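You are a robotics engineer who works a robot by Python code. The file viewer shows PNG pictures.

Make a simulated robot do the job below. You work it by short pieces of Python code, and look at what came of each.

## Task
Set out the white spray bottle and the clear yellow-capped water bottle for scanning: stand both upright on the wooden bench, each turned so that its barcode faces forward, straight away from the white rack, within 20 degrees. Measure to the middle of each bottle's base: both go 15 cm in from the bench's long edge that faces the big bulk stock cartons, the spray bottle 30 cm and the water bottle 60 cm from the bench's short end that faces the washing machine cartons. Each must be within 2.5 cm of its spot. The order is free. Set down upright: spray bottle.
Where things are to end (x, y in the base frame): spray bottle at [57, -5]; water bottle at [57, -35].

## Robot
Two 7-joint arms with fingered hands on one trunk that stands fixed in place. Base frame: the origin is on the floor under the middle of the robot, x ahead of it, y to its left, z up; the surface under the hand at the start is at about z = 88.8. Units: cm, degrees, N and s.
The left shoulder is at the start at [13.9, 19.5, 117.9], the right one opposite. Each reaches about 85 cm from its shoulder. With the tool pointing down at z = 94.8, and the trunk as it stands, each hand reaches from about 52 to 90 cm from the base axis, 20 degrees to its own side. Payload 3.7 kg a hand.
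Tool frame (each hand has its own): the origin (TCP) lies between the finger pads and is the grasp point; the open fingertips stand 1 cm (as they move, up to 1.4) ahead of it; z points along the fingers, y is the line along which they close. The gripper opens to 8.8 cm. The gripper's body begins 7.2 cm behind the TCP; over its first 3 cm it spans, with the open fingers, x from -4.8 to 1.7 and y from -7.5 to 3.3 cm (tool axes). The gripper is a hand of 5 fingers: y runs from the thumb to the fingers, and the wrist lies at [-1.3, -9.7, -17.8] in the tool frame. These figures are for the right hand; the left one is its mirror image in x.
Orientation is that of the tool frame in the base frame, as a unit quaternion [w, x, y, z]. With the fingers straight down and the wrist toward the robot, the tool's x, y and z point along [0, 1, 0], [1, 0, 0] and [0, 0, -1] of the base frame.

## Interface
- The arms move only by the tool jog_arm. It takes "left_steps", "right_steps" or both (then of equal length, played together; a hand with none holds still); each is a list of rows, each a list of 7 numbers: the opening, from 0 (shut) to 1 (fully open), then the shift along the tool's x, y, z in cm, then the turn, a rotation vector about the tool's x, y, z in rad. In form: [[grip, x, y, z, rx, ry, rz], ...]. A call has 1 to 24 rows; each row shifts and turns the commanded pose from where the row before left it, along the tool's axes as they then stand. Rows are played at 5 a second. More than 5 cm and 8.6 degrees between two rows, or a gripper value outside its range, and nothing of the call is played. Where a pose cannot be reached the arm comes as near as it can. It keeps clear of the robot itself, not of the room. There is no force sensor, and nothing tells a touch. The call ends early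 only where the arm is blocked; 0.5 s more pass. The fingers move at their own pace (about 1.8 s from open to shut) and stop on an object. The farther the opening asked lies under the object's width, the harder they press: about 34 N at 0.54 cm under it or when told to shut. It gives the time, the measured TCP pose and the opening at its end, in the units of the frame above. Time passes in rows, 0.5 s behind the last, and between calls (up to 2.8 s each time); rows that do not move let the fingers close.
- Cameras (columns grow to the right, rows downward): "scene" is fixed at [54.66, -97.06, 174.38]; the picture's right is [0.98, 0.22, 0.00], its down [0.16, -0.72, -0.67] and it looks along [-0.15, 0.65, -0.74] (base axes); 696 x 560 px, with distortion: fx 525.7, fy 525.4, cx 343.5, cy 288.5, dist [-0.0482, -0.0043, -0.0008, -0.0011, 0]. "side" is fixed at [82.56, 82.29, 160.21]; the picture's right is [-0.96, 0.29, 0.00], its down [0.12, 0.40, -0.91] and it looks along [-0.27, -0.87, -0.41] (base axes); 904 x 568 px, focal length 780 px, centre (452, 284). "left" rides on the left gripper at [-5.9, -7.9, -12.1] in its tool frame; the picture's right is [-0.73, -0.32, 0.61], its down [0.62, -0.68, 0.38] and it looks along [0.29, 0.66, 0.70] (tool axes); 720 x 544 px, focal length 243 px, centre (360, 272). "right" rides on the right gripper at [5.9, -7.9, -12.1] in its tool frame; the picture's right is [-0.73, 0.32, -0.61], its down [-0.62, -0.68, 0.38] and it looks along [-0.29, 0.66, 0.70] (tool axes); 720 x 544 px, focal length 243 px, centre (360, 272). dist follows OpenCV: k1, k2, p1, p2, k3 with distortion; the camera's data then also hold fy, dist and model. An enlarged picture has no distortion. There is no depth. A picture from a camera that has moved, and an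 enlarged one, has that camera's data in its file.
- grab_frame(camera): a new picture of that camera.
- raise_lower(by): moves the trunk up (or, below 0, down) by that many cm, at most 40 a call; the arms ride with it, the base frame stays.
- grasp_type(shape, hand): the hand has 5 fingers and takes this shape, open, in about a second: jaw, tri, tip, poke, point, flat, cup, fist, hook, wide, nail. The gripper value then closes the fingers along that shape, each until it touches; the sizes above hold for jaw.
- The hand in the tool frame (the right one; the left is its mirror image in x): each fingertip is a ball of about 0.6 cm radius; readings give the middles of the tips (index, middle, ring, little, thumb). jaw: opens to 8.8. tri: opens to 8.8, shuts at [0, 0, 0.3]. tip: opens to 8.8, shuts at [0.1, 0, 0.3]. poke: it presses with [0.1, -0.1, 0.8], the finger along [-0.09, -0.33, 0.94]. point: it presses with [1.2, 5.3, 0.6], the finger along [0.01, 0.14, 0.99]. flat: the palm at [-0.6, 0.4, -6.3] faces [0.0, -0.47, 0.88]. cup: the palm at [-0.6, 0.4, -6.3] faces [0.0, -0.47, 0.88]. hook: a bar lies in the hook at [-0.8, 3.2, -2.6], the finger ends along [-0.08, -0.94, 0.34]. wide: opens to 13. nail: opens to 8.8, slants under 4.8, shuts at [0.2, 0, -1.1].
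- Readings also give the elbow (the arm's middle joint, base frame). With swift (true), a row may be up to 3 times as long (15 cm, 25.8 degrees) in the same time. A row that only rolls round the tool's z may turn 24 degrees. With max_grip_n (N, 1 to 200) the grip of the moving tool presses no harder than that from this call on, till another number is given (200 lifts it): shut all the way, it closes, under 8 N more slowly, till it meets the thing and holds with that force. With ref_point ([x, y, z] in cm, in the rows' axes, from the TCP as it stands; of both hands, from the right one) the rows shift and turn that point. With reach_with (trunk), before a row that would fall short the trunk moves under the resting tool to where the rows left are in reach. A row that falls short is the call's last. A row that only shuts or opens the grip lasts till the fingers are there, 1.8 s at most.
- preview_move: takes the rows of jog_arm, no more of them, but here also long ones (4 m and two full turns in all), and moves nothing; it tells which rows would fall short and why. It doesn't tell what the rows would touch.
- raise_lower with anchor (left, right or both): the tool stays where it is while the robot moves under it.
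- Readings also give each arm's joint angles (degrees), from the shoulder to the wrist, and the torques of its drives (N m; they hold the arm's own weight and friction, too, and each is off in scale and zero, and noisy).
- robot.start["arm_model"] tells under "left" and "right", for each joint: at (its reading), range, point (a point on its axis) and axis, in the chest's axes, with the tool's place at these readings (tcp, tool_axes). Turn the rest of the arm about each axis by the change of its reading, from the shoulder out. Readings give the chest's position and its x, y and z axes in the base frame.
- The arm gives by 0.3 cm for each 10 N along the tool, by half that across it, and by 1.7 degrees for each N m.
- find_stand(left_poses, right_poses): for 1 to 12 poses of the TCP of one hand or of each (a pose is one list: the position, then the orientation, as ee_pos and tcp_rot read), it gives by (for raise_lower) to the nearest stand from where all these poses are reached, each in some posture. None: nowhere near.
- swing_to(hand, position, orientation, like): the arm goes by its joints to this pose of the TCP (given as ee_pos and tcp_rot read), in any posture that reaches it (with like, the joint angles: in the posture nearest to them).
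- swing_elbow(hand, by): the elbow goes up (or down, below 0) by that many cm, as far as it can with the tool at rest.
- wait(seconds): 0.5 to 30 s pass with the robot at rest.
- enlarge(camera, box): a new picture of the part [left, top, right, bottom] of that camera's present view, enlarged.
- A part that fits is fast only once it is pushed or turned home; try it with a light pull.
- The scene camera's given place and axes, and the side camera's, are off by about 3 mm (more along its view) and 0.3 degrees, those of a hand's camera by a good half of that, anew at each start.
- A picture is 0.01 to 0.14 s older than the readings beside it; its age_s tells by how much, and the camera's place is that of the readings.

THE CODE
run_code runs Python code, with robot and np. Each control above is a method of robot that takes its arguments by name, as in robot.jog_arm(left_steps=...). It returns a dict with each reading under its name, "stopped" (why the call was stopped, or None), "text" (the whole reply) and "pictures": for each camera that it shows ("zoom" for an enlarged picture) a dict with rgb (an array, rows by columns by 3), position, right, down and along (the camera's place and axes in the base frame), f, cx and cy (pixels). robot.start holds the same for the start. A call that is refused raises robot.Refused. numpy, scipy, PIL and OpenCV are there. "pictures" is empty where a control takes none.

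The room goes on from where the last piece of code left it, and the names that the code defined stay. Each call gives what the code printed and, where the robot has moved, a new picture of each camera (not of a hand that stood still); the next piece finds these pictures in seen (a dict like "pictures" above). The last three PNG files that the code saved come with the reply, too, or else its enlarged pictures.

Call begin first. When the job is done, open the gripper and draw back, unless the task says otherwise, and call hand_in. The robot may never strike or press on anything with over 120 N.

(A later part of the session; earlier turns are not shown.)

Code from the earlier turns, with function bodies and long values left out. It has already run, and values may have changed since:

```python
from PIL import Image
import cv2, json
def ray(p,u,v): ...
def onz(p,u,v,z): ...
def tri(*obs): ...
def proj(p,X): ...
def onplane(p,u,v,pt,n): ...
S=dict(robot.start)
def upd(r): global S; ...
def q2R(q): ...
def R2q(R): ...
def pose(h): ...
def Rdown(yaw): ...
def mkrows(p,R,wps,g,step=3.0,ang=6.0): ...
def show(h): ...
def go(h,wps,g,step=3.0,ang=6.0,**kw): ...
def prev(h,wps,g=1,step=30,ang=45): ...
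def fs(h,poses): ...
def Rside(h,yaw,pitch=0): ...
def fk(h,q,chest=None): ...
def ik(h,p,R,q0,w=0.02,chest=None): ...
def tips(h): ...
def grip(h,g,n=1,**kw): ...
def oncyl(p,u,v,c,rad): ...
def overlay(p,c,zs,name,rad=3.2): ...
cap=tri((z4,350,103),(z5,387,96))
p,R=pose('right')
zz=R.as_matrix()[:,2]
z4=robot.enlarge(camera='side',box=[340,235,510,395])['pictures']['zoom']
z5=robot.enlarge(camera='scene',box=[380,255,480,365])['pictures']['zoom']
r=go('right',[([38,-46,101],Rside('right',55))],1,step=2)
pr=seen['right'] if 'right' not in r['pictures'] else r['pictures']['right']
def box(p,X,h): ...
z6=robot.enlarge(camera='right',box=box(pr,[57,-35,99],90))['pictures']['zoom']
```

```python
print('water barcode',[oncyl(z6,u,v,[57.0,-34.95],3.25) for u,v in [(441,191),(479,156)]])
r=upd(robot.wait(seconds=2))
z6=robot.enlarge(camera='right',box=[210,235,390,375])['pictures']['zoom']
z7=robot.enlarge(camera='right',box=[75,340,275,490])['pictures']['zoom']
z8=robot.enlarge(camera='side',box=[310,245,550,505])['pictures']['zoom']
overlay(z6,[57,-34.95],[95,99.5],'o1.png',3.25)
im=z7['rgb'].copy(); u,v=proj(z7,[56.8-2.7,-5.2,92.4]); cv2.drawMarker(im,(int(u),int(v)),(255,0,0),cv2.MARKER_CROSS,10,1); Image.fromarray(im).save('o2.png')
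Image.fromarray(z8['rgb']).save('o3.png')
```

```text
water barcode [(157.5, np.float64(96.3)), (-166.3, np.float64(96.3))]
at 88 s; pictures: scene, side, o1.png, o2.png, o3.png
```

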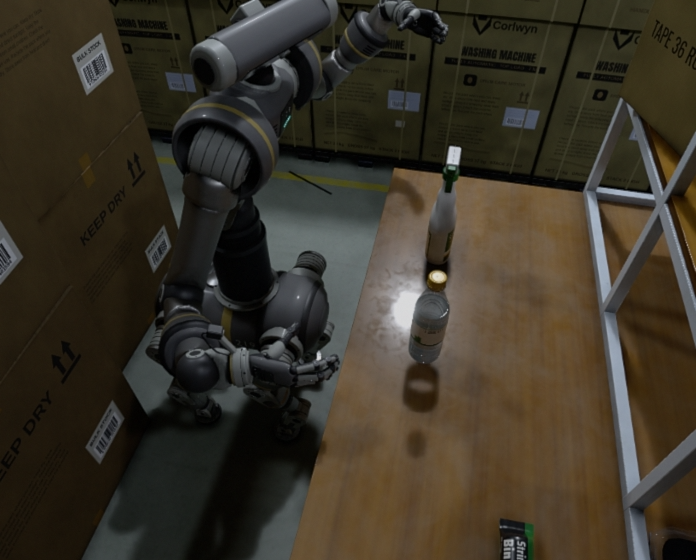

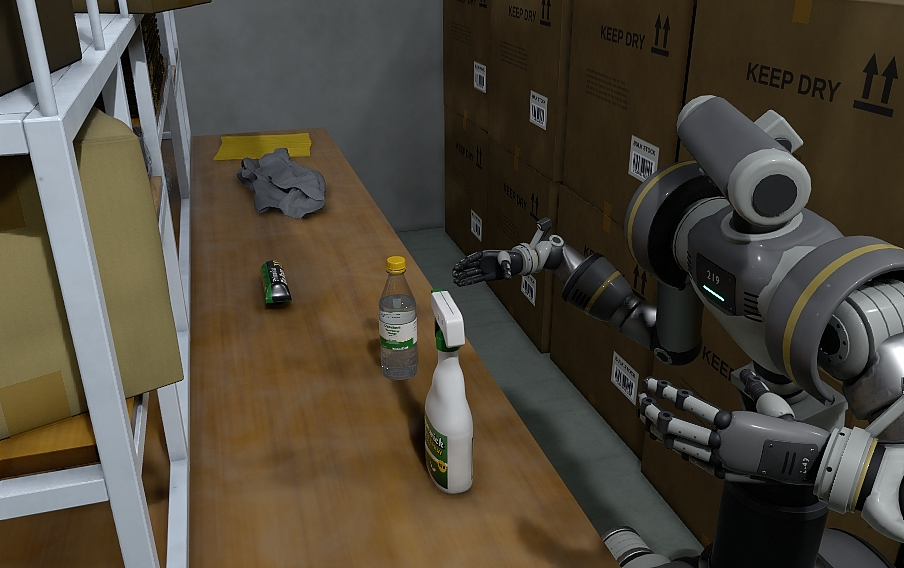

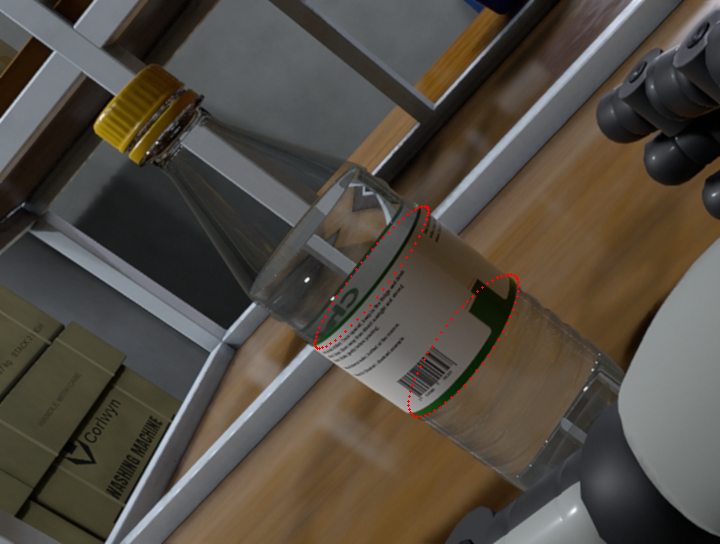

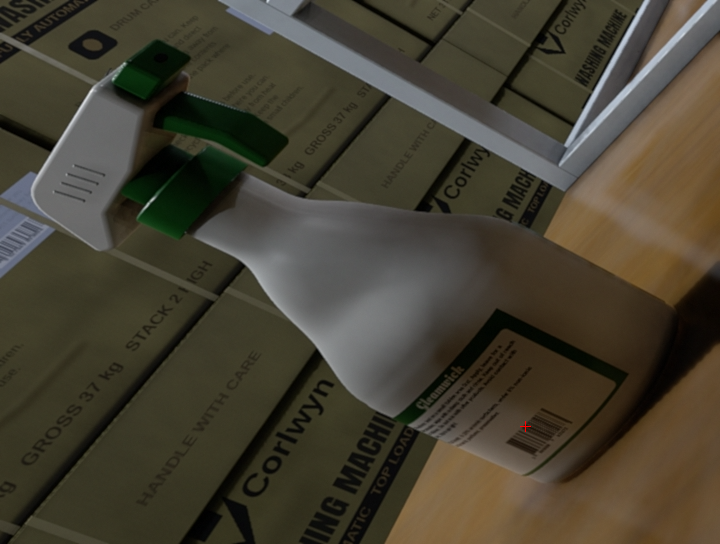

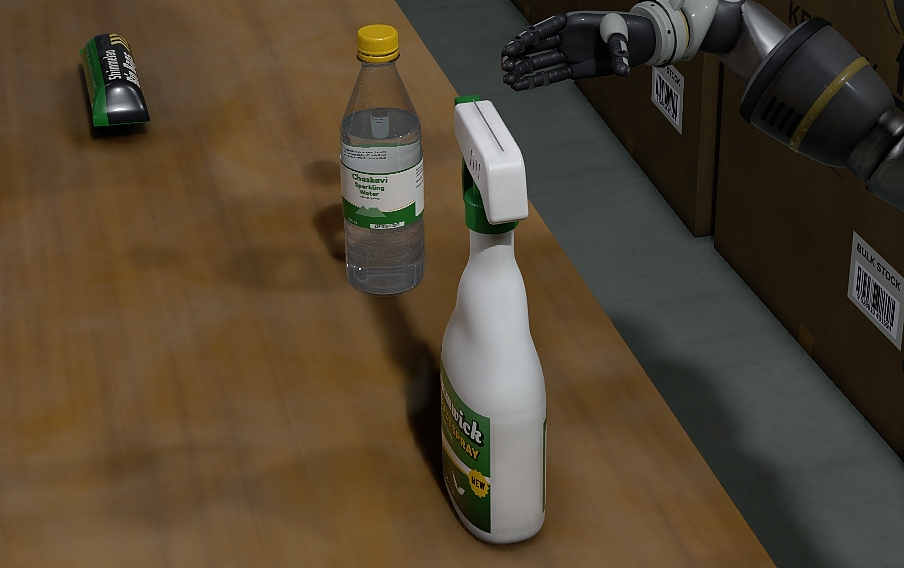

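Request:
hand_in()

```text
Handed in.
```

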